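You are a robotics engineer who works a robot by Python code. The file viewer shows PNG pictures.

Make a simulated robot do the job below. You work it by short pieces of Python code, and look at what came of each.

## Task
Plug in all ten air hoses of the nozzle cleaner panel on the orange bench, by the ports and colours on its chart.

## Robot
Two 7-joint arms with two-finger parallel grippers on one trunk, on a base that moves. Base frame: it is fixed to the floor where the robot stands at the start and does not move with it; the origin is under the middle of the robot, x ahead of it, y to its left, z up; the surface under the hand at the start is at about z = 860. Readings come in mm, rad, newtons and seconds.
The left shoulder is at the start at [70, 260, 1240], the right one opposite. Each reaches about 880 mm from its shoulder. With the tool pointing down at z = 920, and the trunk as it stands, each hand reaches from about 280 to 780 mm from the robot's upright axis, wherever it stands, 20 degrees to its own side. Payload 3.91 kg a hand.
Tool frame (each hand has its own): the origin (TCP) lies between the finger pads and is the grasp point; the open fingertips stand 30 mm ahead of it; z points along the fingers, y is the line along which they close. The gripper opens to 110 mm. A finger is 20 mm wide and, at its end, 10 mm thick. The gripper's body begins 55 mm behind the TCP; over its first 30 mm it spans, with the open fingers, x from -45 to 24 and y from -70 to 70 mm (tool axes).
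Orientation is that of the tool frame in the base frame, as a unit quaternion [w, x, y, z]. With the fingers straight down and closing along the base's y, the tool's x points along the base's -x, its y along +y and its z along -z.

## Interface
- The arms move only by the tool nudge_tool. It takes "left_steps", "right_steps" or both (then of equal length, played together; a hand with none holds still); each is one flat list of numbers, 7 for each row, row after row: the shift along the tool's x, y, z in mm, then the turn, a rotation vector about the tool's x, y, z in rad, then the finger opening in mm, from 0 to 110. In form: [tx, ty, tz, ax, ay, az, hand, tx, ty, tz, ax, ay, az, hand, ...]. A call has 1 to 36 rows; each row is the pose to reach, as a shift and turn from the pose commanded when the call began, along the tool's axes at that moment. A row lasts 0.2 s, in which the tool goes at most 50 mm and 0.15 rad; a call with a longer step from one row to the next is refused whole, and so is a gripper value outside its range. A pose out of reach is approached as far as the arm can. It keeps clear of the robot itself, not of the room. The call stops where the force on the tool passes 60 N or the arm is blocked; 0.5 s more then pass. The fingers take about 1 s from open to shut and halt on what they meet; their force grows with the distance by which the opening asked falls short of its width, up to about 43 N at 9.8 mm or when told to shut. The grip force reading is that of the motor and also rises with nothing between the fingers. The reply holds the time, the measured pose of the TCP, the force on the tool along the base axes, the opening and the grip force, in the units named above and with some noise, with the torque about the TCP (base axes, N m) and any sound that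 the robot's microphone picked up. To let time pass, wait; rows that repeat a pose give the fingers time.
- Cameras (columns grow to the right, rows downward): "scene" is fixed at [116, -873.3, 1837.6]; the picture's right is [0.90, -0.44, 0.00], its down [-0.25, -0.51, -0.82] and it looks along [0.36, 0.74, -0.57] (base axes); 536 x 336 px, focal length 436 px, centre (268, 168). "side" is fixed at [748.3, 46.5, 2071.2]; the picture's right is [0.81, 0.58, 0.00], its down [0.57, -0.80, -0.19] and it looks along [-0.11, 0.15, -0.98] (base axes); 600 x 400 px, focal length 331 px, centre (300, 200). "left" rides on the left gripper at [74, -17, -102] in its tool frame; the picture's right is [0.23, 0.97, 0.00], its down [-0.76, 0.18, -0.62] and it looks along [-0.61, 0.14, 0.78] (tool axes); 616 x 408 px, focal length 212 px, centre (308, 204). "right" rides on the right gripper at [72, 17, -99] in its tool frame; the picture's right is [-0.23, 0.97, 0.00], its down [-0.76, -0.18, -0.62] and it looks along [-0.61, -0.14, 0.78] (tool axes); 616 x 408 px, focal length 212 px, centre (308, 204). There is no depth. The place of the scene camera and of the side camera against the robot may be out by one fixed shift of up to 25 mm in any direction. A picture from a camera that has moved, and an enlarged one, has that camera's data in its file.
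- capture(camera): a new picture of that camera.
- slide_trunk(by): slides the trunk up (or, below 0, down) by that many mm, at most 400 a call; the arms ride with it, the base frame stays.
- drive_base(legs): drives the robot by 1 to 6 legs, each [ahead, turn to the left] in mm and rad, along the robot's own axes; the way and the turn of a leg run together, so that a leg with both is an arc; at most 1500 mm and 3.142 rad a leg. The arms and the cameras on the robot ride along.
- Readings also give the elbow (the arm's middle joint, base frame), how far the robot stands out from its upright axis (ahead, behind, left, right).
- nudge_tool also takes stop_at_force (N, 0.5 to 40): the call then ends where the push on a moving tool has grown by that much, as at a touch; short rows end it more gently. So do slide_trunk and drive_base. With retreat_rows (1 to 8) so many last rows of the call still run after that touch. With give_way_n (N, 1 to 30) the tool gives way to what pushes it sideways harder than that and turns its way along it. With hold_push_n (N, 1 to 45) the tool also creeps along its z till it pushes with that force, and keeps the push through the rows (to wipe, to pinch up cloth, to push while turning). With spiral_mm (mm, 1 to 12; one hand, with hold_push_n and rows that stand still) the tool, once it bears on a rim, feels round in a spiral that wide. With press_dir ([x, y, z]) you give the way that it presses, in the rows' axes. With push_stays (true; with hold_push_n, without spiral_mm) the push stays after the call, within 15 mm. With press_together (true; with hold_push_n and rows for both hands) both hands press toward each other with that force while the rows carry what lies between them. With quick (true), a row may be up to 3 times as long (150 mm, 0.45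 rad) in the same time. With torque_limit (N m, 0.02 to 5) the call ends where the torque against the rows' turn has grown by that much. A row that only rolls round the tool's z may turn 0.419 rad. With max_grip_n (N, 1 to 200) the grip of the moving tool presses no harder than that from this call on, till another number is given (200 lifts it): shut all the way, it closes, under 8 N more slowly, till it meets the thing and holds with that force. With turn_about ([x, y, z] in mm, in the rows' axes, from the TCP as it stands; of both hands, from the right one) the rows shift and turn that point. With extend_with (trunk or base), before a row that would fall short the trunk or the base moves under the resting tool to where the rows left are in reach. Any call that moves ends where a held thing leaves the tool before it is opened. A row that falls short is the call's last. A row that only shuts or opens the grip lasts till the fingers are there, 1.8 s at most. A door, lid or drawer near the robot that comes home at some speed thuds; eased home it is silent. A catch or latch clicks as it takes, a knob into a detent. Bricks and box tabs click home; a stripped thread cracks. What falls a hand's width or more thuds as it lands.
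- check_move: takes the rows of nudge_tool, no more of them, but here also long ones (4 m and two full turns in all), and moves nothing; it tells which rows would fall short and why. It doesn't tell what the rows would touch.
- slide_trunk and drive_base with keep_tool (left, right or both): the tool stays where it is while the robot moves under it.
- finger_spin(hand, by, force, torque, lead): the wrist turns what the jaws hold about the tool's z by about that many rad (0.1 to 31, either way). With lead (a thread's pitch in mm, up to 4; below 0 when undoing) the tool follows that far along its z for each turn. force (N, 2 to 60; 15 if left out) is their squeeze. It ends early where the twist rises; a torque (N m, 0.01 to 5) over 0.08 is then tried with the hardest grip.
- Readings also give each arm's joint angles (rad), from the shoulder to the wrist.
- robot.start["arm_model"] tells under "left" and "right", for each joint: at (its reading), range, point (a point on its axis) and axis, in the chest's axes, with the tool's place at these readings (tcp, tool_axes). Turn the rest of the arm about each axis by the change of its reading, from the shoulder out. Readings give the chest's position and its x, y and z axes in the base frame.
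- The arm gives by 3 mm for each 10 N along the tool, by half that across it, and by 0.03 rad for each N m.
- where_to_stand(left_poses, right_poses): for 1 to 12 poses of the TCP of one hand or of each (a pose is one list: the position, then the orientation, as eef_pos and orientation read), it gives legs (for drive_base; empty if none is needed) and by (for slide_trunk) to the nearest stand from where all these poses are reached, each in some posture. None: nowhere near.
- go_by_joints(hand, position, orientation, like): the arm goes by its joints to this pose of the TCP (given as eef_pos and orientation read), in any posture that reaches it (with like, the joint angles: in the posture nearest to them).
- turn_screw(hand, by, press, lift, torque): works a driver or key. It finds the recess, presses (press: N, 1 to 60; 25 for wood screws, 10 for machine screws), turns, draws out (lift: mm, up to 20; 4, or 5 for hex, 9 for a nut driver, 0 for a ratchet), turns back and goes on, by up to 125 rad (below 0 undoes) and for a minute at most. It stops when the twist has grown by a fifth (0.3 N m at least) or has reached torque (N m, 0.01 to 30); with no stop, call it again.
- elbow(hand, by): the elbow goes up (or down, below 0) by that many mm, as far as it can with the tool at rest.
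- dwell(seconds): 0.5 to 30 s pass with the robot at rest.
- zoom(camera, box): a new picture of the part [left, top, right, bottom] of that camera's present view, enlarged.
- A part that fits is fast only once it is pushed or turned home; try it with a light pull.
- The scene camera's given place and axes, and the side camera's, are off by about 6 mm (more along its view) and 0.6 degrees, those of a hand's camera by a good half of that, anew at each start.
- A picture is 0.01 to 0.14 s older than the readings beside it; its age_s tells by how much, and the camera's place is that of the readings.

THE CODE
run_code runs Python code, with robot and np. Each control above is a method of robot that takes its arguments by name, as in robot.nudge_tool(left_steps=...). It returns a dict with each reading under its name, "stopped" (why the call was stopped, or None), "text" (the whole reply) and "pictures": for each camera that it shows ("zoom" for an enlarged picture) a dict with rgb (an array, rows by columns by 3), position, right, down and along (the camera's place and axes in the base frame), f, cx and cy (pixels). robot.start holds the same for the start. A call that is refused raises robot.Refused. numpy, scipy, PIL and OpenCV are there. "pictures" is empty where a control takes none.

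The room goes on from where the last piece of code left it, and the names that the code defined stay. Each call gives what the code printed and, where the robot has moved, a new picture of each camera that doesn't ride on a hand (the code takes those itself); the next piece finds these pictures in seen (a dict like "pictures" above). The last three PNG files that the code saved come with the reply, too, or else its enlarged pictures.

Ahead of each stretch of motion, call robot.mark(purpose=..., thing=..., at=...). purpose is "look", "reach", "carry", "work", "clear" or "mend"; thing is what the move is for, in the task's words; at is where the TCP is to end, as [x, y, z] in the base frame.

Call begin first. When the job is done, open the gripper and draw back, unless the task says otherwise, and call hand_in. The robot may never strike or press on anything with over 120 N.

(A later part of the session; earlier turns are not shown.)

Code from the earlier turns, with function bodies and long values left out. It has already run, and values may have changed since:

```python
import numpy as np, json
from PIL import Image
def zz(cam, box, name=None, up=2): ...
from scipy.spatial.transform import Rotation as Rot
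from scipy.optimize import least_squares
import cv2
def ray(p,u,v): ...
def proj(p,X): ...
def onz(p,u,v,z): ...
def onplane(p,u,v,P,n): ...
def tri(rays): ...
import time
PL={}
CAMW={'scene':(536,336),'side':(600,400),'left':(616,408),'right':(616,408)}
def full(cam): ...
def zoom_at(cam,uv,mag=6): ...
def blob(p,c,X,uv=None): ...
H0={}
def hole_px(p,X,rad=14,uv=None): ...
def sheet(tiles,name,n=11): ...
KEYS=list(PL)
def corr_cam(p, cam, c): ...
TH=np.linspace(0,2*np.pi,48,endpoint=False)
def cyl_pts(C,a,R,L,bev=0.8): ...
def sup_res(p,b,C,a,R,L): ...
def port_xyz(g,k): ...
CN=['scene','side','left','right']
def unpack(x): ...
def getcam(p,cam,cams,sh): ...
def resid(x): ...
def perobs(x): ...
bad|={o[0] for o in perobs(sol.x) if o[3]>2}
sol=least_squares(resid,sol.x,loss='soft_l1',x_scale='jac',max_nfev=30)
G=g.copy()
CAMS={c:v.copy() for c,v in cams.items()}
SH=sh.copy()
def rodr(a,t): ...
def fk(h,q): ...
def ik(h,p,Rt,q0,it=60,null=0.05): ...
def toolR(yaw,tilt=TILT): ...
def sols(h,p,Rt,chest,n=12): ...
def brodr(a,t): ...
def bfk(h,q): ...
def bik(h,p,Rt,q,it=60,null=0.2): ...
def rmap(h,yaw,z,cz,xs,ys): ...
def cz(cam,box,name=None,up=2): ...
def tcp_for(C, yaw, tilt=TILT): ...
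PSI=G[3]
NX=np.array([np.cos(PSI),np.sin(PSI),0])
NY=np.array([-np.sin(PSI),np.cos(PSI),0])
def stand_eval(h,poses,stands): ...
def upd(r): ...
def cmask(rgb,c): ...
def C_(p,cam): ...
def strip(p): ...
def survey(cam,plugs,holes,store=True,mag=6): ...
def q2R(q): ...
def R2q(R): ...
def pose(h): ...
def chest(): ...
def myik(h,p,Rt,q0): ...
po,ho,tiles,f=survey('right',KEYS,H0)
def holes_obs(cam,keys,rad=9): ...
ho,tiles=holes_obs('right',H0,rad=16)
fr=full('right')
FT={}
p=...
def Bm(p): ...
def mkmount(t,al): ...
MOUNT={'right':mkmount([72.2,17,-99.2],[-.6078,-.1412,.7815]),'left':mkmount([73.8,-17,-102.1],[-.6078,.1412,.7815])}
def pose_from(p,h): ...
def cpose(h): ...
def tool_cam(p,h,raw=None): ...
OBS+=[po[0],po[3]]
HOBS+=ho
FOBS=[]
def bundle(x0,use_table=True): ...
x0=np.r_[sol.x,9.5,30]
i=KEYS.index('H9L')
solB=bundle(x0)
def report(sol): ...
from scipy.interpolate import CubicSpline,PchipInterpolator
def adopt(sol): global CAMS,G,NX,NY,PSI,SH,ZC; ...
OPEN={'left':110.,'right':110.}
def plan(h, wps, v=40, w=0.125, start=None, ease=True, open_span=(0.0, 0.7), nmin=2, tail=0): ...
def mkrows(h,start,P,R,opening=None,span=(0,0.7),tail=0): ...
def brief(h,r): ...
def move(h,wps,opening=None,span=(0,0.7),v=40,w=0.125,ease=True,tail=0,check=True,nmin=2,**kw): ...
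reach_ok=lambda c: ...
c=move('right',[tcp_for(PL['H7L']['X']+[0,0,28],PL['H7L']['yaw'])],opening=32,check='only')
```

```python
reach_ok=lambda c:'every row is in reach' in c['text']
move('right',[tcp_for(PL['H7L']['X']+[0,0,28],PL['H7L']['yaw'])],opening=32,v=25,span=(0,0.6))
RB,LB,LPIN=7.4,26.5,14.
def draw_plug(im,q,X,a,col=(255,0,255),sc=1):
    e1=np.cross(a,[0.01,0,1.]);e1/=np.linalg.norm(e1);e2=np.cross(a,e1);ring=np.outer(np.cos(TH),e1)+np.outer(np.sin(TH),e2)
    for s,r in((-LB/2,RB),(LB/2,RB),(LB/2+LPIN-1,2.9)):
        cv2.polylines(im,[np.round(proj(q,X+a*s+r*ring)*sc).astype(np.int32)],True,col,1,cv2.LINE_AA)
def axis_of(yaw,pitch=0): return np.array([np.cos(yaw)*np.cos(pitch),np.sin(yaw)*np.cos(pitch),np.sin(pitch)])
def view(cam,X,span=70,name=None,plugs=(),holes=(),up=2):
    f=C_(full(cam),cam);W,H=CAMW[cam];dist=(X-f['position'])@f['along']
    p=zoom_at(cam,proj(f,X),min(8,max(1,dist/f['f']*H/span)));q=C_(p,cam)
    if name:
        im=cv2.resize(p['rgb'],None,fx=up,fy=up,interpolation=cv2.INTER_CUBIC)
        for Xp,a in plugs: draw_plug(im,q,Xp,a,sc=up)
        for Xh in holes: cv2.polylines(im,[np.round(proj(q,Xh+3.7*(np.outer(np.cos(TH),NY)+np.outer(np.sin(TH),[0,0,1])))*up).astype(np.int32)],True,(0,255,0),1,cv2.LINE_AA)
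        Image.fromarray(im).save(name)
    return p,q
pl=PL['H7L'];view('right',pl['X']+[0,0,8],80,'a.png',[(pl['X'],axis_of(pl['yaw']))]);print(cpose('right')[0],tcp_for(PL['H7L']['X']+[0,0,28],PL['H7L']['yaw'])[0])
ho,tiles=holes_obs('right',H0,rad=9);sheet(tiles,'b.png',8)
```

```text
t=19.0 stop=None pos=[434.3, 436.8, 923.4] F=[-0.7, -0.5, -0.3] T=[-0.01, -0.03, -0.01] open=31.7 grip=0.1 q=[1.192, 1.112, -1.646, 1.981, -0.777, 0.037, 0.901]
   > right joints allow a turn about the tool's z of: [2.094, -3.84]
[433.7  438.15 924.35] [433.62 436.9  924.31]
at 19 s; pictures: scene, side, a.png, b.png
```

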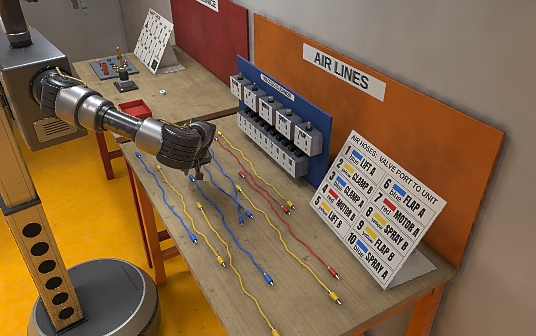

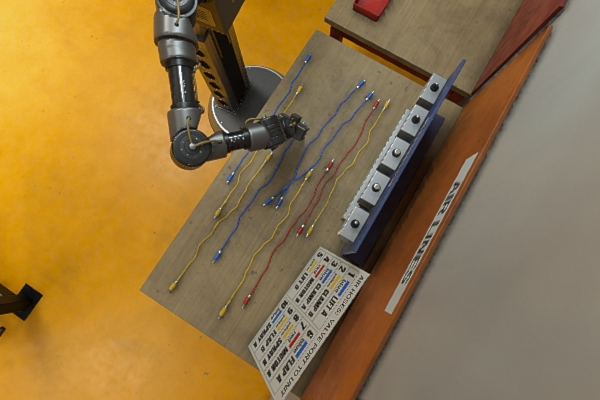

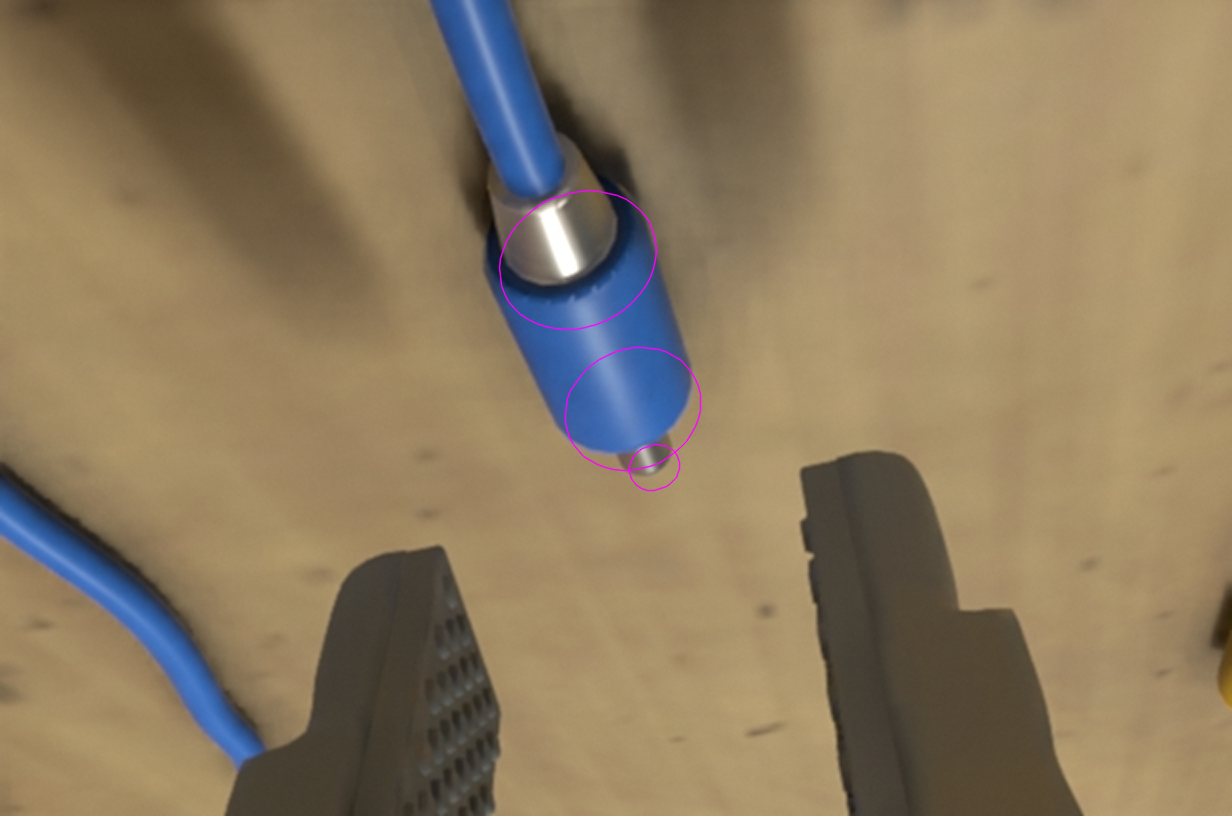

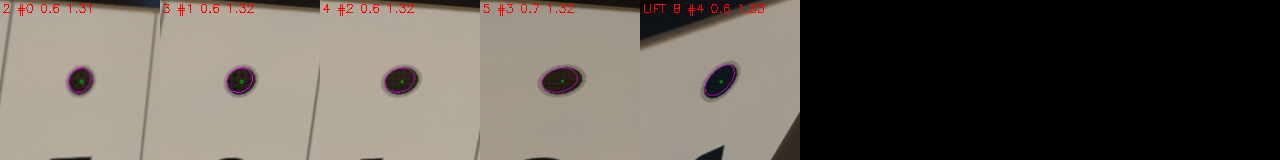

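```python
from scipy.ndimage import map_coordinates,gaussian_filter
def edge_pts(q,X,a,R=None,L=None,parts='srf'):
    R=R or RB;L=L or LB
    v=q['position']-X;v=v-a*(v@a);D=np.linalg.norm(v);v/=D;n=np.cross(a,v);al=np.arccos(min(1,R/D));P=[];N=[];K=[]
    if 's' in parts:
        for sg in(1,-1):
            e=v*np.cos(al)+sg*n*np.sin(al)
            for s in np.linspace(-L/2+2,L/2-2,10): P.append(X+a*s+R*e);N.append(e);K.append('s')
    for sg,k in((-1,'r'),(1,'f')):
        if k in parts:
            for t in np.linspace(-0.85,0.85,12)*al:
                e=v*np.cos(t)+n*np.sin(t);P.append(X+a*sg*(L/2-0.25)+(R-0.25)*e);N.append(np.cross(a,e));K.append(k+('+' if sg>0 else '-'))
    P=np.array(P);N=np.array(N);uv=proj(q,P);nn=np.zeros_like(uv)
    for i,k in enumerate(K):
        if k=='s':
            t=proj(q,P[i]+a*0.1)-uv[i];m=np.array([t[1],-t[0]]);m*=np.sign(m@(proj(q,P[i]+N[i]*0.1)-uv[i]))
        else:
            t=proj(q,P[i]+N[i]*0.1)-uv[i];m=np.array([t[1],-t[0]]);m*=np.sign(m@(proj(q,P[i]+a*(0.1 if k[1]=='+' else -0.1))-uv[i]))
        nn[i]=m/np.linalg.norm(m)
    return uv,nn,K
def colourness(rgb,c):
    r,g,b=[rgb[...,i].astype(np.float32) for i in range(3)]
    return {'blue':b-r,'red':r-g,'yellow':0.35*r+0.65*g-1.45*b}[c]
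def edge_find(p,q,c,X,a,rad,parts='srf'):
    s=q['f']/((X-q['position'])@q['along']);E=gaussian_filter(colourness(p['rgb'],c),max(0.7,0.15*s));uv,nn,K=edge_pts(q,X,a,parts=parts)
    ts=np.arange(-rad*s,rad*s+.01,0.25);S=uv[:,None]+ts[None,:,None]*nn[:,None]
    V=map_coordinates(E,[S[...,1]-.5,S[...,0]-.5],order=1,mode='nearest');Gd=-np.gradient(V,axis=1)*np.exp(-0.5*(ts/(rad*s))**2)
    j=Gd.argmax(1);return S[np.arange(len(uv)),j],Gd.max(1),s
def fit_plug(views,c,X,yaw,pitch=0.,zs=0.7,ps=0.02,rads=(4,2.5,1.2,0.8),parts='srf',z0=None,xs=6,show=None):
    x=np.r_[X,yaw,pitch];x00=x.copy()
    if z0 is not None: x00[2]=z0
    for rad in rads:
        M=[edge_find(p,q,c,x[:3],axis_of(x[3],x[4]),rad,parts) for p,q in views]
        def res(y):
            r=[]
            for (p,q),(m,g,s) in zip(views,M):
                uv,nn,K=edge_pts(q,y[:3],axis_of(y[3],y[4]),parts=parts);w=np.clip(g/(0.5*np.median(g)+1e-6),0,1)
                r.append(((uv-m)*nn).sum(1)/s*w/(0.35 if s>3 else 1.5))
            r.append((y-x00)/[xs,xs,zs,0.3,ps]);return np.concatenate(r)
        o=least_squares(res,x,loss='soft_l1',x_scale=[1,1,1,.05,.05]);x=o.x
    if show:
        ims=[]
        for (p,q),(m,g,s) in zip(views,M):
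            n=int(60*s);c0=proj(q,x[:3]);k=600/n;Mx=np.array([[k,0,300-k*(c0[0]-.5)],[0,k,300-k*(c0[1]-.5)]]);im=cv2.warpAffine(p['rgb'],Mx,(600,600),flags=cv2.INTER_CUBIC)
            qq=dict(q,f=q['f']*k,cx=(q['cx']-c0[0])*k+300,cy=(q['cy']-c0[1])*k+300);draw_plug(im,qq,x[:3],axis_of(x[3],x[4]))
            for u in m: cv2.circle(im,tuple(np.round((u-c0)*k+300).astype(int)),2,(0,255,0),-1)
            ims.append(im)
        Image.fromarray(np.hstack(ims)).save(show)
    return x,float(np.sqrt(np.mean(o.fun**2)))
v1=view('right',pl['X']+[0,0,8],80)
for zs in(0.01,5):
    x,e=fit_plug([v1],'blue',pl['X'],pl['yaw'],zs=zs,show='a.png');print(x[:3],np.degrees(x[3:]),e)
```

```text
[433.43 449.31 871.65] [95.2  3.4] 0.5938911402504736
[433.21 445.02 874.33] [94.92  2.35] 0.46706910121447
at 19 s; pictures: a.png
```

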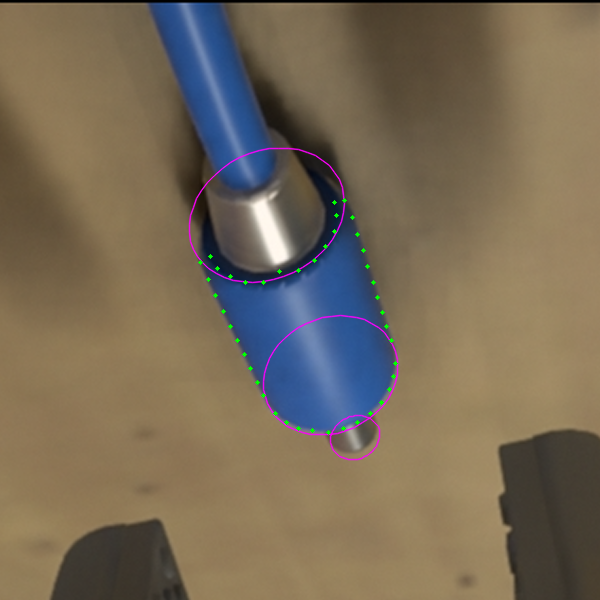

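```python
out=[]
for k in ['H1L','H2L','H5L','H6L','H1R','H2R','H3R','H4R','H7R','H3L','H4L','H5R','H6R']:
    pl=PL[k];p,q=view('side',pl['X'],60);x=np.r_[pl['X'][:2],pl['yaw'],RB,LB]
    for rad in(3,2,1.5):
        m,g,s=edge_find(p,q,pl['c'],np.r_[x[:2],ZC],axis_of(x[2]),rad)
        def res(y):
            uv,nn,K=edge_pts(q,np.r_[y[:2],ZC],axis_of(y[2]),y[3],y[4]);return ((uv-m)*nn).sum(1)/s/0.3
        x=least_squares(res,x,loss='soft_l1').x
    print(k,x[:2]-pl['X'][:2],np.degrees(x[2]-pl['yaw']).round(1),x[3:]);out.append(x[3:])
print(np.median(out,0))
pl=PL['H3R'];view('side',pl['X'],60,'a.png',[(pl['X'],axis_of(pl['yaw']))]);view('scene',pl['X'],60,'b.png',[(pl['X'],axis_of(pl['yaw']))]);
```

```text
H1L [ 0.64 -2.9 ] 1.4 [ 7.42 28.49]
H2L [ 0.33 -2.52] 2.3 [ 7.49 28.22]
H5L [-0.34 -2.51] 3.5 [ 7.46 29.1 ]
H6L [-0.1  -2.59] 1.1 [ 7.48 28.21]
H1R [-0.1  -0.27] 0.8 [ 7.47 27.89]
H2R [ 0.2  -0.07] -2.5 [ 7.59 27.87]
H3R [-0.22  0.96] -4.6 [ 7.62 28.11]
H4R [-0.18  1.7 ] -6.6 [ 7.49 28.23]
H7R [-0.17  0.77] -3.1 [ 7.58 27.97]
H3L [ 0.38 -1.32] 1.9 [ 7.55 27.95]
H4L [ 0.01 -1.36] 0.0 [ 7.42 28.24]
H5R [-0.15 -0.37] -0.4 [ 7.66 27.94]
H6R [ 0.   -0.09] -1.5 [ 7.54 27.96]
[ 7.49 28.11]
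at 19 s; pictures: a.png, b.png
```

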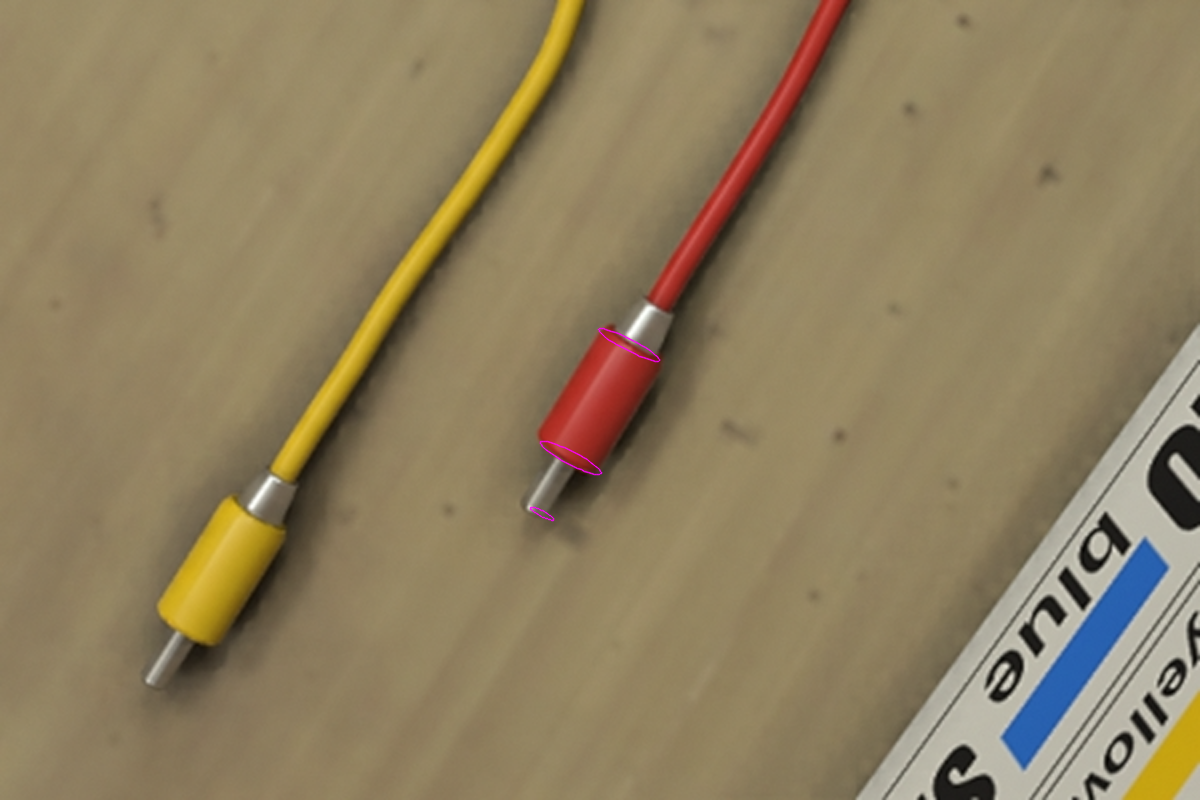

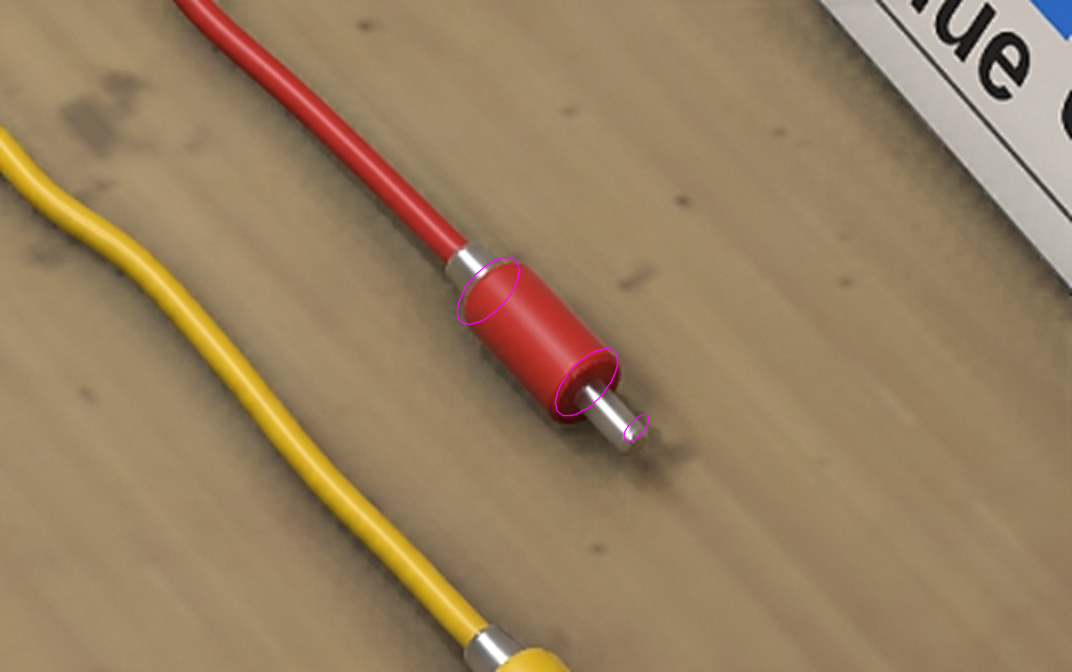

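```python
RB,LB,LPIN=7.5,28.,15.
pl=PL['H7L']
for zs in(5,0.3):
    x,e=fit_plug([v1],'blue',np.array([433.3,449.5,871.7]),np.radians(95),zs=zs,show='a.png');print(x[:3],np.degrees(x[3:]),e)
HOBS+=ho
Xg=np.array([x[0],x[1],871.7]);yw=x[3]
move('right',[tcp_for(Xg+[0,0,6],yw)],v=15,ease=False)
move('right',[tcp_for(Xg+[0,0,-7],yw)],v=1.2,ease=False,stop_at_force=3)
t,R=cpose('right');print('low corner',t+R@[10,0,30],'tip centre',t+R@[0,0,30],Xg)
view('right',Xg,70,'b.png',[(Xg,axis_of(yw))]);
```

```text
[433.34 446.69 873.05] [94.56  0.76] 0.337217803273329
[433.45 448.64 871.81] [94.68  1.24] 0.3820210086869107
  t=19.8 stop=None pos=[436.1, 430.3, 900.6] F=[0.5, -0.5, 0.3] T=[0.0, 0.04, -0.03] open=31.7 grip=0.1 q=[1.154, 1.096, -1.658, 1.922, -0.756, 0.051, 0.838]
   > right joints allow a turn about the tool's z of: [2.094, -3.84]
  t=22.3 stop=None pos=[434.7, 432.4, 890.5] F=[0.0, 0.0, 0.2] T=[0.0, 0.0, 0.02] open=31.7 grip=0.0 q=[1.127, 1.087, -1.66, 1.908, -0.728, 0.035, 0.813]
   > right joints allow a turn about the tool's z of: [2.269, -3.84]
low corner [434.47 440.19 860.39] tip centre [433.77 448.54 865.85] [433.45 448.64 871.7 ]
at 22 s; pictures: scene, side, a.png, b.png
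```

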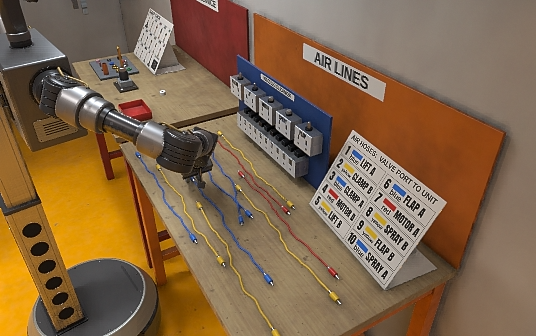

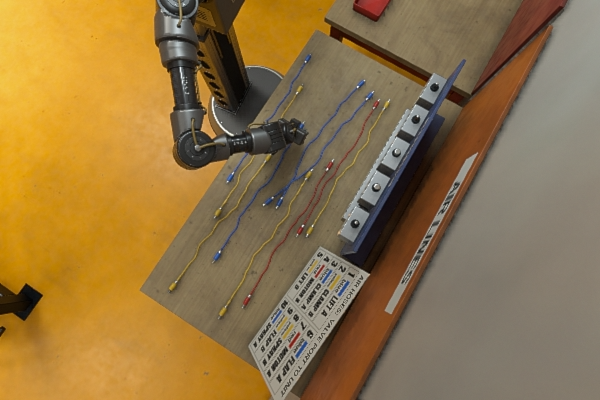

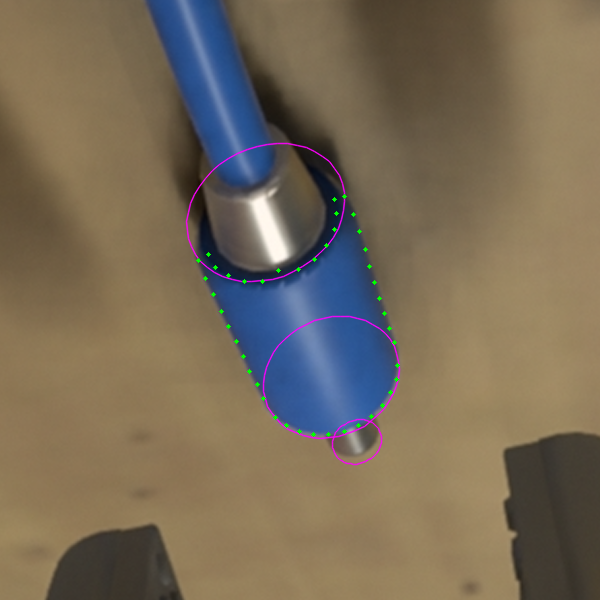

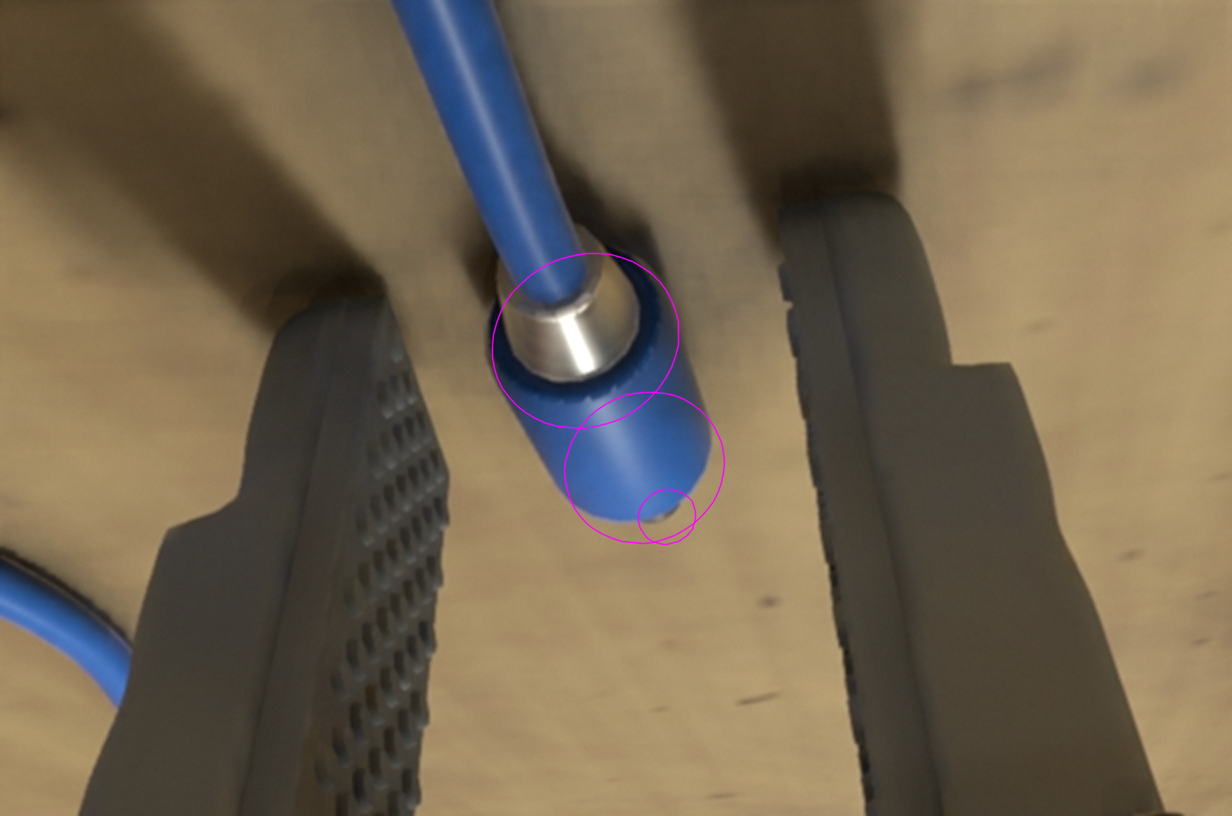

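```python
v2=view('right',Xg,70)
x2,e=fit_plug([v1,v2],'blue',Xg+[0,3,-3],yw,zs=8,show='a.png');print(x2[:3],np.degrees(x2[3:]),e)
t,R=cpose('right')
tgt=tcp_for(np.array([x2[0],x2[1],860.5]),yw)
move('right',[tgt],v=0.8,ease=False,stop_at_force=3)
t,R=cpose('right');print('low corner',t+R@[10,0,30],'tip centre',t+R@[0,0,30])
v3=view('right',x2[:3],70,'b.png',[(x2[:3],axis_of(x2[3],x2[4]))]);
```

```text
[434.55 458.33 865.31] [96.78  6.23] 1.1679180355857233
  t=23.3 stop=stopped in row 3 (right hand): the force on the tool changed by as much as was asked; the commanded pose now lies on the row's line, as far along as the tool got pos=[435.8, 433.1, 889.7] F=[0.8, -0.7, 0.2] T=[0.04, 0.04, -0.02] open=31.7 grip=0.1 q=[1.127, 1.084, -1.66, 1.906, -0.728, 0.035, 0.815]
   > right joints allow a turn about the tool's z of: [2.269, -3.84]
   > stopped in row 3 (right hand): the force on the tool changed by as much as was asked; the commanded pose now lies on the row's line, as far along as the tool got
low corner [433.81 441.97 859.02] tip centre [433.11 450.32 864.48]
at 23 s; pictures: scene, side, a.png, b.png
```

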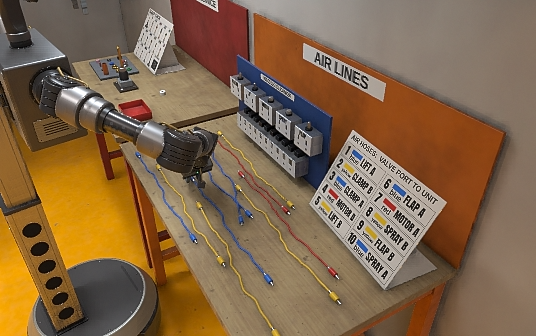

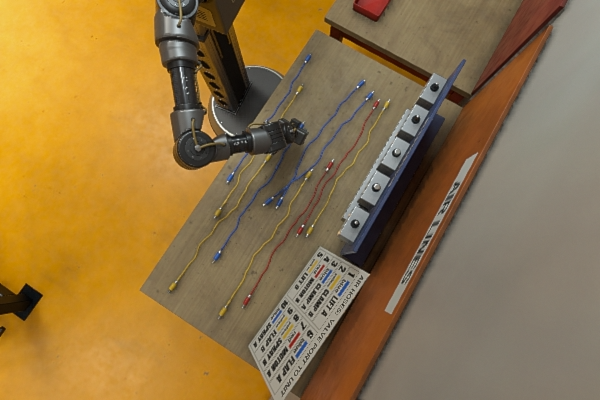

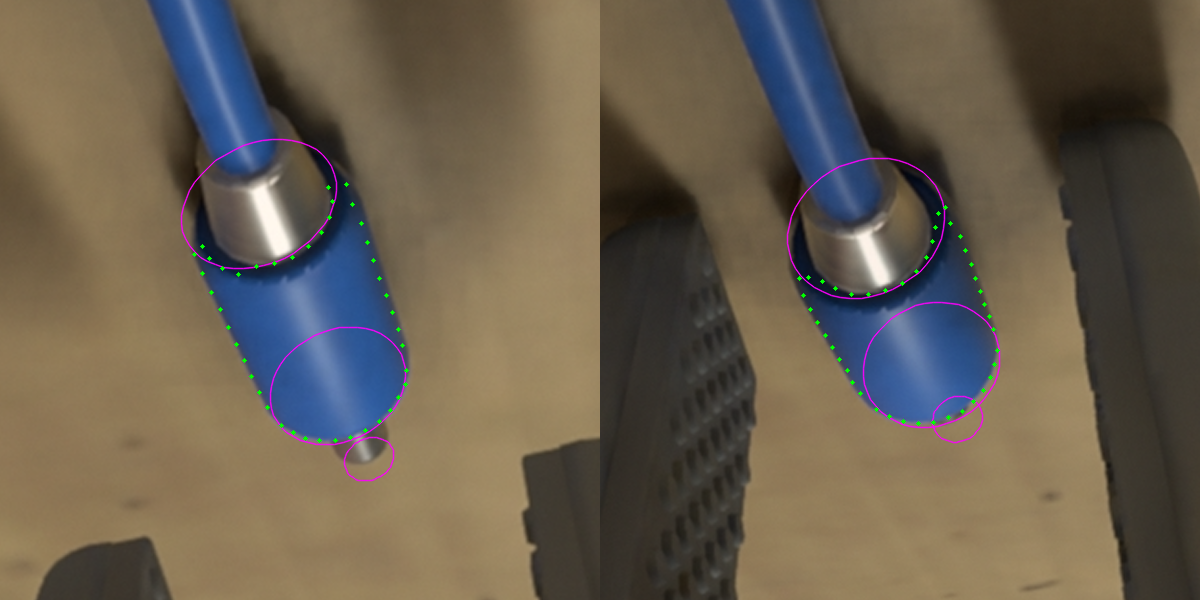

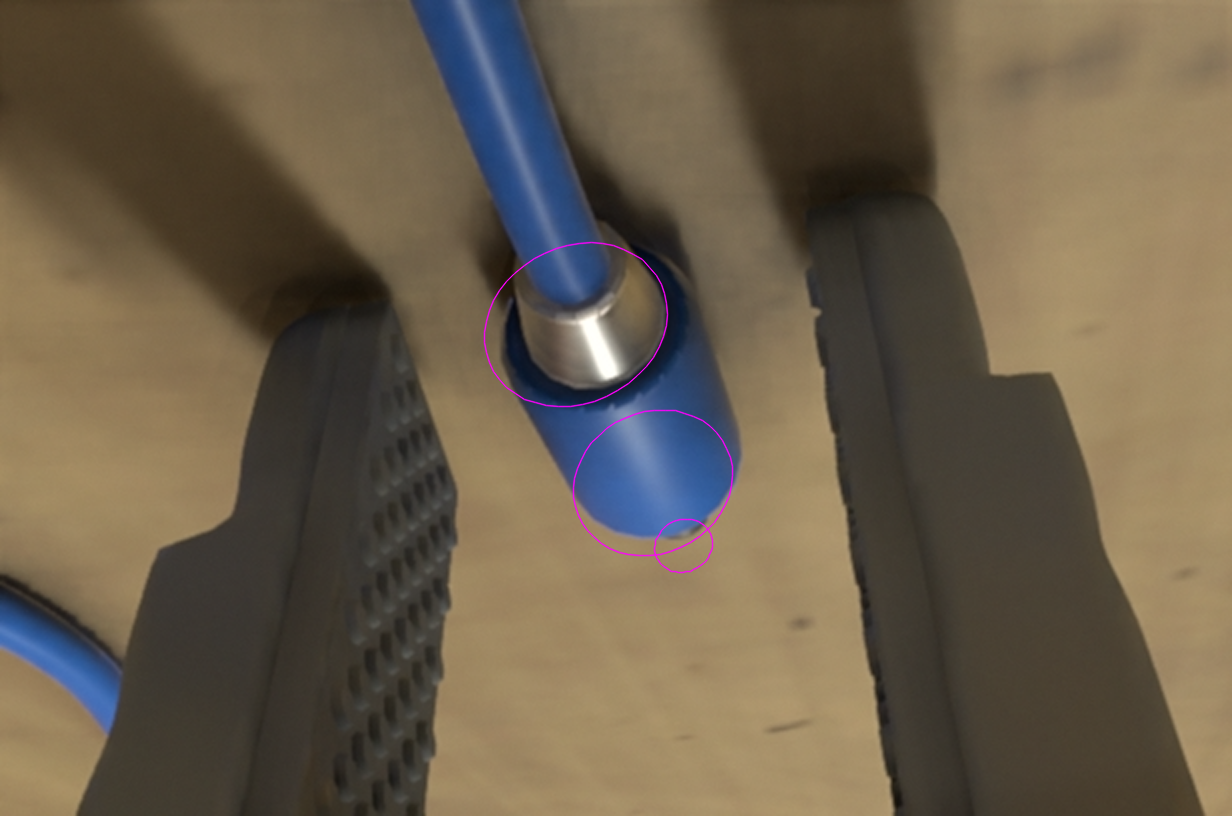

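```python
ZC=867.5
EOBS=[]
def raw_of(v): return strip(v[0])
for k in KEYS:
    pl=PL[k]
    for cam in('side','scene'):
        if k in('H7L','H8L','H9L') or (cam=='scene' and k in('H10L','H8R')): continue
        Xn=pl['X'];p,q=view(cam,Xn,60)
        x,e=fit_plug([(p,q)],pl['c'],Xn,pl['yaw'],zs=0.01,ps=0.001,rads=(4,2.5,1.5))
        m,g_,s=edge_find(p,q,pl['c'],x[:3],axis_of(x[3]),1.5)
        if e<0.5: EOBS.append((cam,k,strip(p),m,g_,s))
        else: print('skip',k,cam,round(e,2))
for v in(v1,v2,v3):
    x,e=fit_plug([v],'blue',np.array([433.5,449,869.5]),yw,zs=5,ps=0.005,xs=10);print(x[:3],e)
    m,g_,s=edge_find(v[0],v[1],'blue',x[:3],axis_of(x[3],x[4]),0.8);EOBS.append(('right','H7L',strip(v[0]),m,g_,s))
print(len(EOBS))
fr=full('right');FZ={}
for nm,sg,fn in(('m',-1,'b.png'),('p',1,'c.png')):
    uv=proj(tool_cam(C_(fr,'right'),'right',fr),np.array([0,20*sg,24.]));p=zoom_at('right',uv,8);FZ[nm]=tool_cam(strip(p),'right')
    im=cv2.resize(p['rgb'],None,fx=2,fy=2,interpolation=cv2.INTER_CUBIC);im=np.clip(im*1.8,0,255).astype(np.uint8);Image.fromarray(im).save(fn)
```

```text
[433.29 445.91 873.57] 0.2670337549306415
[434.37 443.4  871.19] 1.362229927395071
[433.23 444.56 869.81] 1.2876859997985992
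35
at 23 s; pictures: b.png, c.png
```

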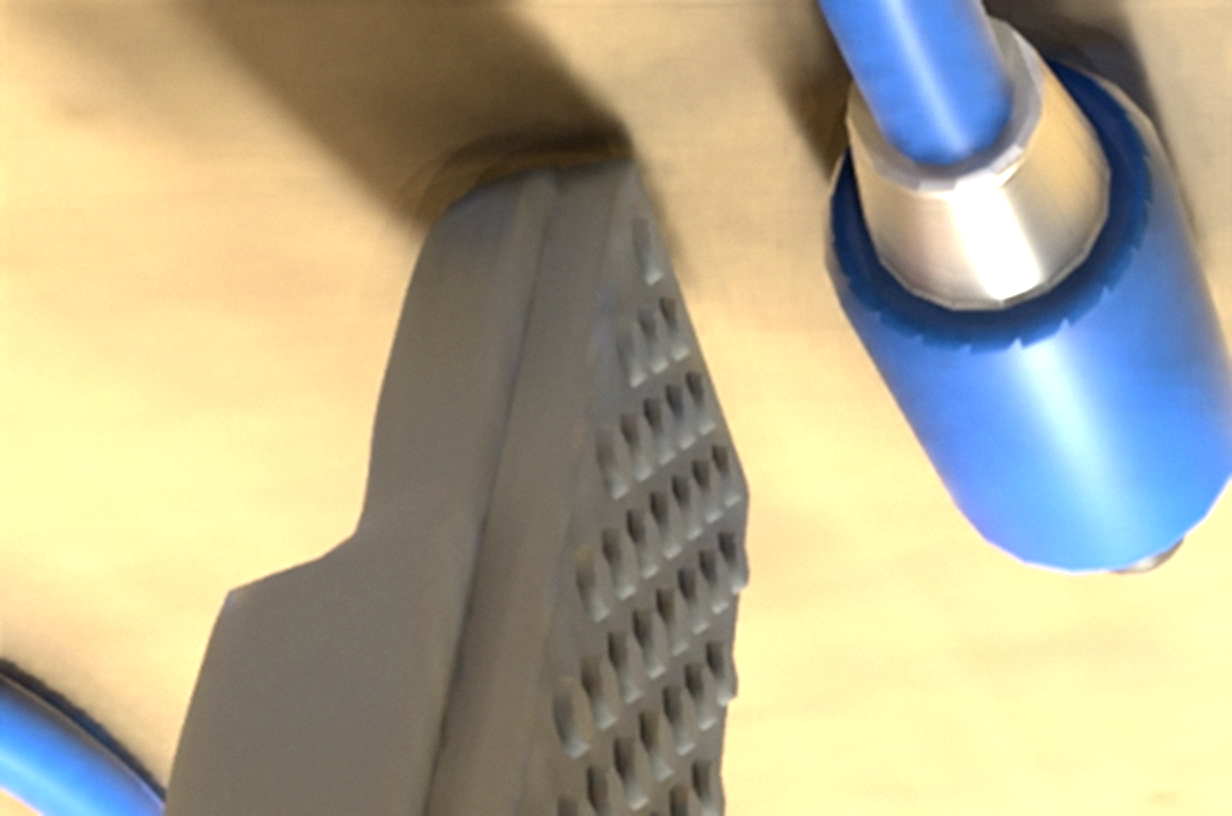

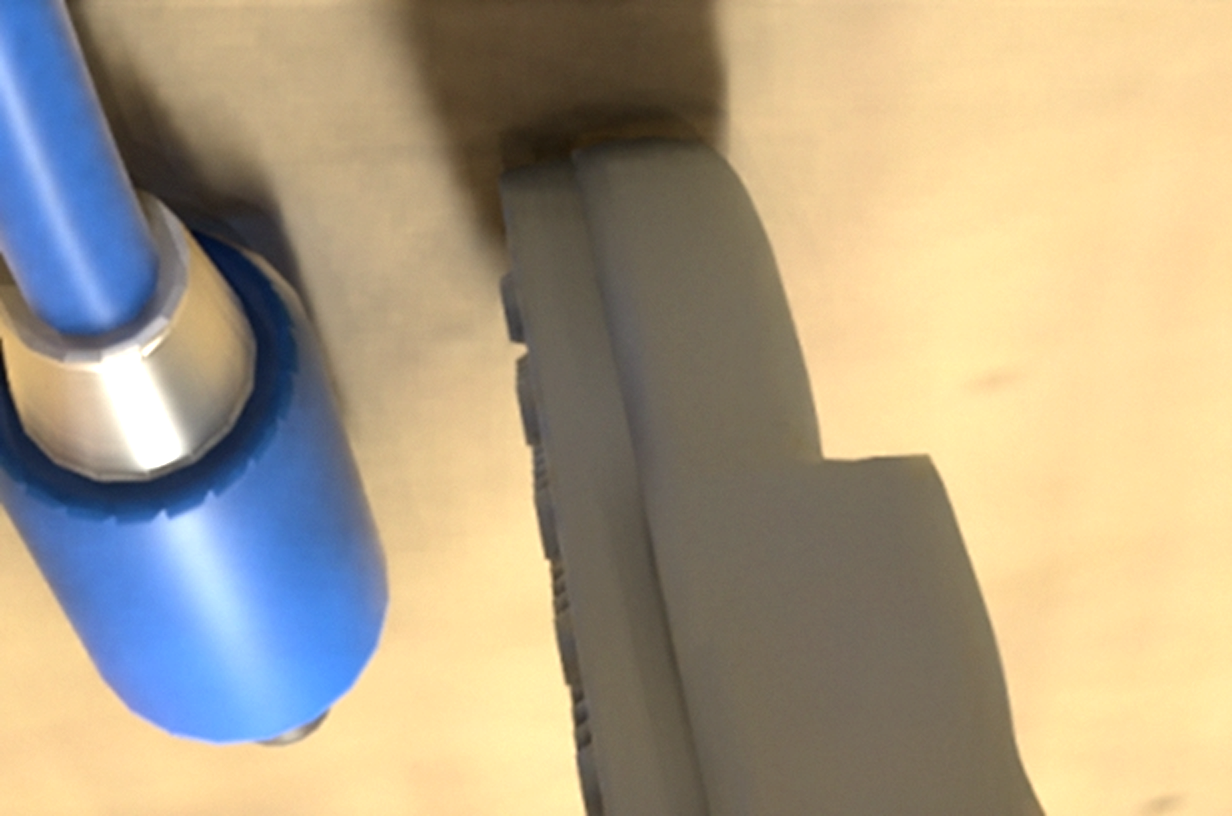

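```python
RF=5.5
def edge_pts(q,X,a,R=None,L=None,parts='srf',rf=None):
    R=R or RB;L=L or LB;rf=rf or RF
    v=q['position']-X;v=v-a*(v@a);D=np.linalg.norm(v);v/=D;n=np.cross(a,v);al=np.arccos(min(1,R/D));P=[];T=[];O=[];K=[]
    if 's' in parts:
        for sg in(1,-1):
            e=v*np.cos(al)+sg*n*np.sin(al)
            for s in np.linspace(-L/2+2,L/2-2,10): P.append(X+a*s+R*e);T.append(a);O.append(e);K.append('s')
    for sg,k in((-1,'r'),(1,'f'),(-1,'b')):
        if k in parts:
            for t in np.linspace(-1,1,14)*al*(0.95 if k=='b' else 0.8):
                e=v*np.cos(t)+n*np.sin(t);P.append(X-a*L/2+rf*e if k=='b' else X+a*sg*(L/2-0.3)+(R-0.15)*e);T.append(np.cross(a,e));O.append(-e if k=='b' else a*sg);K.append(k)
    P=np.array(P);uv=proj(q,P);t=proj(q,P+0.1*np.array(T))-uv;o=proj(q,P+0.1*np.array(O))-uv
    m=np.stack([t[:,1],-t[:,0]],1);m*=np.sign((m*o).sum(1))[:,None];m/=np.linalg.norm(m,axis=1)[:,None]
    return uv,m,K
def edge_find(p,q,c,X,a,rad,parts='srf'):
    s=q['f']/((X-q['position'])@q['along']);sg=max(0.7,0.13*s);key=('E',c,round(sg,1))
    if key not in p:
        im=gaussian_filter(p['rgb'].astype(np.float32),(sg,sg,0));E=colourness(im,c);p[key]=(E,E/(im.max(2)+25)*150)
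    E,En=p[key];uv,nn,K=edge_pts(q,X,a,parts=parts)
    ts=np.arange(-rad*s,rad*s+.01,0.25);S=uv[:,None]+ts[None,:,None]*nn[:,None];co=[S[...,1]-.5,S[...,0]-.5]
    V=np.where(np.array([k=='b' for k in K])[:,None],map_coordinates(En,co,order=1,mode='nearest'),map_coordinates(E,co,order=1,mode='nearest'))
    Gd=-np.gradient(V,axis=1)*np.exp(-0.5*(ts/(rad*s))**2)
    j=Gd.argmax(1);return S[np.arange(len(uv)),j],Gd.max(1),s
def strip(p): return {k:p[k] for k in('position','right','down','along','f','cx','cy')}
EOBS=[o+('srf',) for o in EOBS[:-3]]
for v,fn in((v1,'a.png'),(v2,None),(v3,'b.png')):
    x,e=fit_plug([v],'blue',np.array([433.5,446,870.5]),yw,zs=5,ps=0.005,xs=10,parts='sbf',show=fn);print(x[:3],np.degrees(x[3:]),e)
    m,g_,s=edge_find(v[0],v[1],'blue',x[:3],axis_of(x[3],x[4]),0.8,'sbf');EOBS.append(('right','H7L',strip(v[0]),m,g_,s,'sbf'))
FOBS+=[('right',FZ['m'],1,-15.85,np.array([634,158])/2),('right',FZ['m'],-1,-15.85,np.array([748,485])/2),('right',FZ['p'],1,15.85,np.array([499,174])/2)]
```

```text
[433.4  449.48 871.7 ] [94.13 -0.34] 0.3225548079733346
[434.22 446.88 870.6 ] [94.18 -0.11] 0.20895198080180916
[433.   447.84 869.28] [94.28 -0.13] 0.24386817599354807
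at 23 s; pictures: a.png, b.png
```

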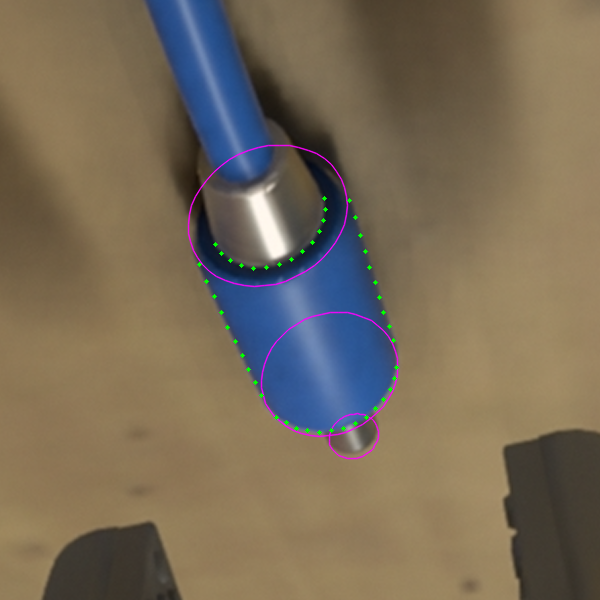

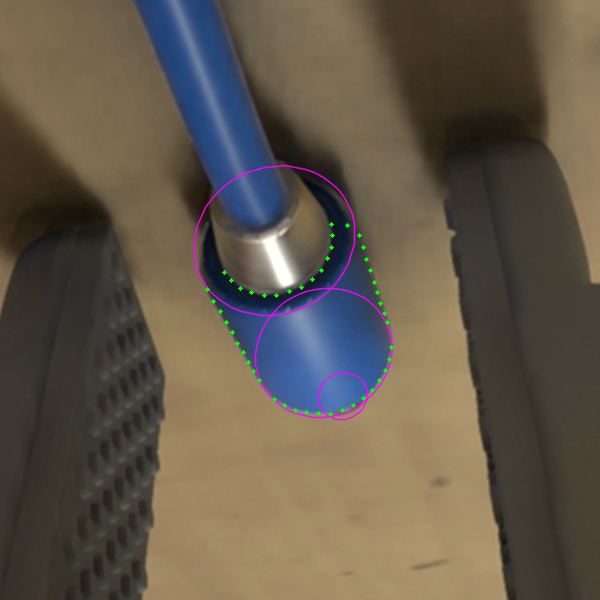

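```python
def vkey(cam,p): return (cam,)+tuple(np.round(p['position'],1))
def bundle2(verbose=True):
    global CAMS,SH,G,PSI,NX,NY,VN,FP
    blobs=[o for i,o in enumerate(OBS) if i not in bad and (o[0]=='side' or (o[0] in('left','right') and i<88 and np.abs(np.dot((PL[o[1]]['X0']-o[2]['position'])/np.linalg.norm(PL[o[1]]['X0']-o[2]['position']),[0,1,0]))<0.3))]
    vk=sorted({vkey(o[0],o[2]) for o in HOBS+EOBS+blobs if o[0] in('left','right')})
    pk=sorted({o[1] for o in EOBS+blobs})
    x0=np.r_[np.concatenate([CAMS[c] for c in CN]),SH,G,FP,np.array([[*PL[k]['X0'][:2],PL[k]['yaw0']] for k in pk]).ravel(),np.concatenate([VN.get(k,np.zeros(6)) for k in vk])]
    n1=41+3*len(pk)
    def up(x): return {c:x[6*i:6*i+6] for i,c in enumerate(CN)},x[24:27],x[27:37],x[37:41],dict(zip(pk,x[41:n1].reshape(-1,3))),dict(zip(vk,x[n1:].reshape(-1,6)))
    def resid(x,parts=False):
        cams,sh,g,fp,pp,vn=up(x);cache={};r1=[];r2=[];r3=[];r4=[];r5=[]
        def gc(p,cam,noise=True):
            key=vkey(cam,p)
            if key not in cache: cache[key]=getcam(strip(p),cam,{cam:cams[cam]+(vn[key] if key in vn and noise else 0)},sh)
            return dict(cache[key],f=p['f'],cx=p['cx'],cy=p['cy'])
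        for cam,k,p,m,g_,s,pa in EOBS:
            X=pp[k];uv,nn,K=edge_pts(gc(p,cam),np.r_[X[:2],fp[3]],axis_of(X[2]),parts=pa);r1.append(((uv-m)*nn).sum(1)/s/(0.6 if s>3 else 1.5))
        for cam,k,p,b in blobs:
            X=pp[k];r5.append(sup_res(gc(p,cam),b,np.r_[X[:2],fp[3]],axis_of(X[2]),7.2,26.5)/3)
        for cam,k,p,uv in HOBS:
            q=gc(p,cam);X=port_xyz(g,k);s=q['f']/((X-q['position'])@q['along']);r2.append((proj(q,X)-uv)/s/0.2)
        for cam,p,sx,y,uv in FOBS:
            q=gc(p,cam,False);X=np.array([sx*fp[0],y+np.sign(y)*fp[2],fp[1]]);s=q['f']/((X-q['position'])@q['along']);r3.append((proj(q,X)-uv)/s/0.25)
        for c in CN:
            k=1 if c in('scene','side') else 0.6
            r4.append(cams[c][:3]/(np.array([4,4,12])*k));r4.append(cams[c][3:]/(0.007*k))
        r4+=[sh/12,[(fp[3]-867.4)/0.4,g[5]/20,g[6]/10,(fp[0]-9.5)/0.5,(fp[1]-29.7)/0.4,fp[2]/0.7]]+[v/[.7,.7,.7,.002,.002,.002] for v in vn.values()]
        R=[np.concatenate(r) for r in(r1,r2,r3,r4,r5)]
        return R if parts else np.concatenate(R)
    o=least_squares(resid,x0,loss='soft_l1',x_scale='jac',max_nfev=8)
    cams,sh,g,fp,pp,vn=up(o.x);CAMS={c:v.copy() for c,v in cams.items()};SH=sh.copy();G=g.copy();VN=vn;FP=fp.copy()
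    PSI=G[3];NX=np.array([np.cos(PSI),np.sin(PSI),0]);NY=np.array([-np.sin(PSI),np.cos(PSI),0])
    for k in pk:
        PL[k]['X0']=np.r_[pp[k][:2],ZC];PL[k]['yaw0']=pp[k][2]
        if not PL[k].get('moved'): PL[k]['X']=PL[k]['X0'].copy();PL[k]['yaw']=pp[k][2]
    for c in CN: print(c,cams[c][:3],cams[c][3:]*1000)
    print('sh',sh,'g',g,'psi',round(g[3],4),'fp',fp);R=resid(o.x,True);print([round(float(np.sqrt(np.mean(r**2))),2) for r in R],'fing',R[2]*0.25)
    for k,v in vn.items(): print(k[0],np.array(k[1:]),v[:3],v[3:]*1000)
for k in KEYS: PL[k]['X0']=PL[k]['X'].copy();PL[k]['yaw0']=PL[k]['yaw']
VN={};FP=np.array([9.5,29.7,0,867.5])
t0=time.time();bundle2();print(time.time()-t0,PL['H7L'])
```

```text
Traceback (most recent call last):
  File "code32", line 42, in <module>
    t0=time.time();bundle2();print(time.time()-t0,PL['H7L'])
                   ~~~~~~~^^
  File "code32", line 31, in bundle2
    o=least_squares(resid,x0,loss='soft_l1',x_scale='jac',max_nfev=8)
  File "code32", line 18, in resid
    X=pp[k];uv,nn,K=edge_pts(gc(p,cam),np.r_[X[:2],fp[3]],axis_of(X[2]),parts=pa);r1.append(((uv-m)*nn).sum(1)/s/(0.6 if s>3 else 1.5))
                                                                                              ~~^~
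ValueError: operands could not be broadcast together with shapes (48,2) (44,2)
at 23 s; pictures: none, as the robot has not moved
```

```python
new=[]
for o in EOBS[:-3]:
    cam,k=o[:2];pl=PL[k];p,q=view(cam,pl['X'],60)
    x,e=fit_plug([(p,q)],pl['c'],np.r_[pl['X'][:2],871.6],pl['yaw'],zs=0.01,ps=0.001,rads=(4,2.5,1.5))
    m,g_,s=edge_find(p,q,pl['c'],x[:3],axis_of(x[3]),1.5);new.append((cam,k,strip(p),m,g_,s,'srf'))
EOBS=new+EOBS[-3:]
t0=time.time();bundle2();print(time.time()-t0,PL['H7L'])
```

```text
scene [1.52 1.81 0.99] [ 2.58 -0.55  1.97]
side [-2.62 -1.33 -2.52] [-1.3  -5.1  -5.47]
left [ 1.93 -2.57 -2.4 ] [-4.29 -2.49 -3.5 ]
right [ -1.11  -1.77 -12.62] [-0.44 -5.58  2.04]
sh [-12.76  -6.06  -5.39] g [ 740.48  469.46  923.8     0.08   44.02    9.89    0.15 1048.71  125.95   47.95] psi 0.0752 fp [  9.44  29.92   0.7  868.55]
[0.49, 0.44, 1.79, 0.64, 0.33] fing [ 0.77 -0.32  0.45 -0.58 -0.82  0.3  -0.74  0.33  0.16 -0.12  0.12 -0.1  -0.26  0.12]
left [ 157.1 1123.1 1474.2] [-0.04 -0.02  0.01] [-0.02  0.01  0.04]
left [ 299.9  442.6 1415. ] [ 0.02 -0.04  0.19] [0.05 0.04 0.68]
right [ 181.2  727.9 1518.9] [ 0.03 -0.07 -0.37] [ 0.08 -0.   -0.06]
right [ 241.4   52.7 1458.9] [-0.04 -0.05 -0.02] [ 0.08 -0.02 -0.01]
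right [423.9 322.5 967.6] [ 0.43 -0.61 -0.74] [ 1.05 -0.37 -0.65]
right [ 426.4  322.6 1027. ] [-0.03 -0.06  0.04] [ 0.32 -0.01  0.13]
right [426.5 318.3 933.2] [-0.    0.75  0.52] [-2.55  0.07  0.1 ]
right [426.9 316.5 934.5] [1.08 0.1  0.45] [-0.84 -0.98 -0.5 ]
65.74216151237488 {'c': 'blue', 'X': array([433.21, 452.8 , 867.5 ]), 'yaw': np.float64(1.651128646922252), 'X0': array([433.21, 452.8 , 867.5 ]), 'yaw0': np.float64(1.651128646922252)}
at 23 s; pictures: 494_zoom.png, 496_zoom.png, 498_zoom.png
```

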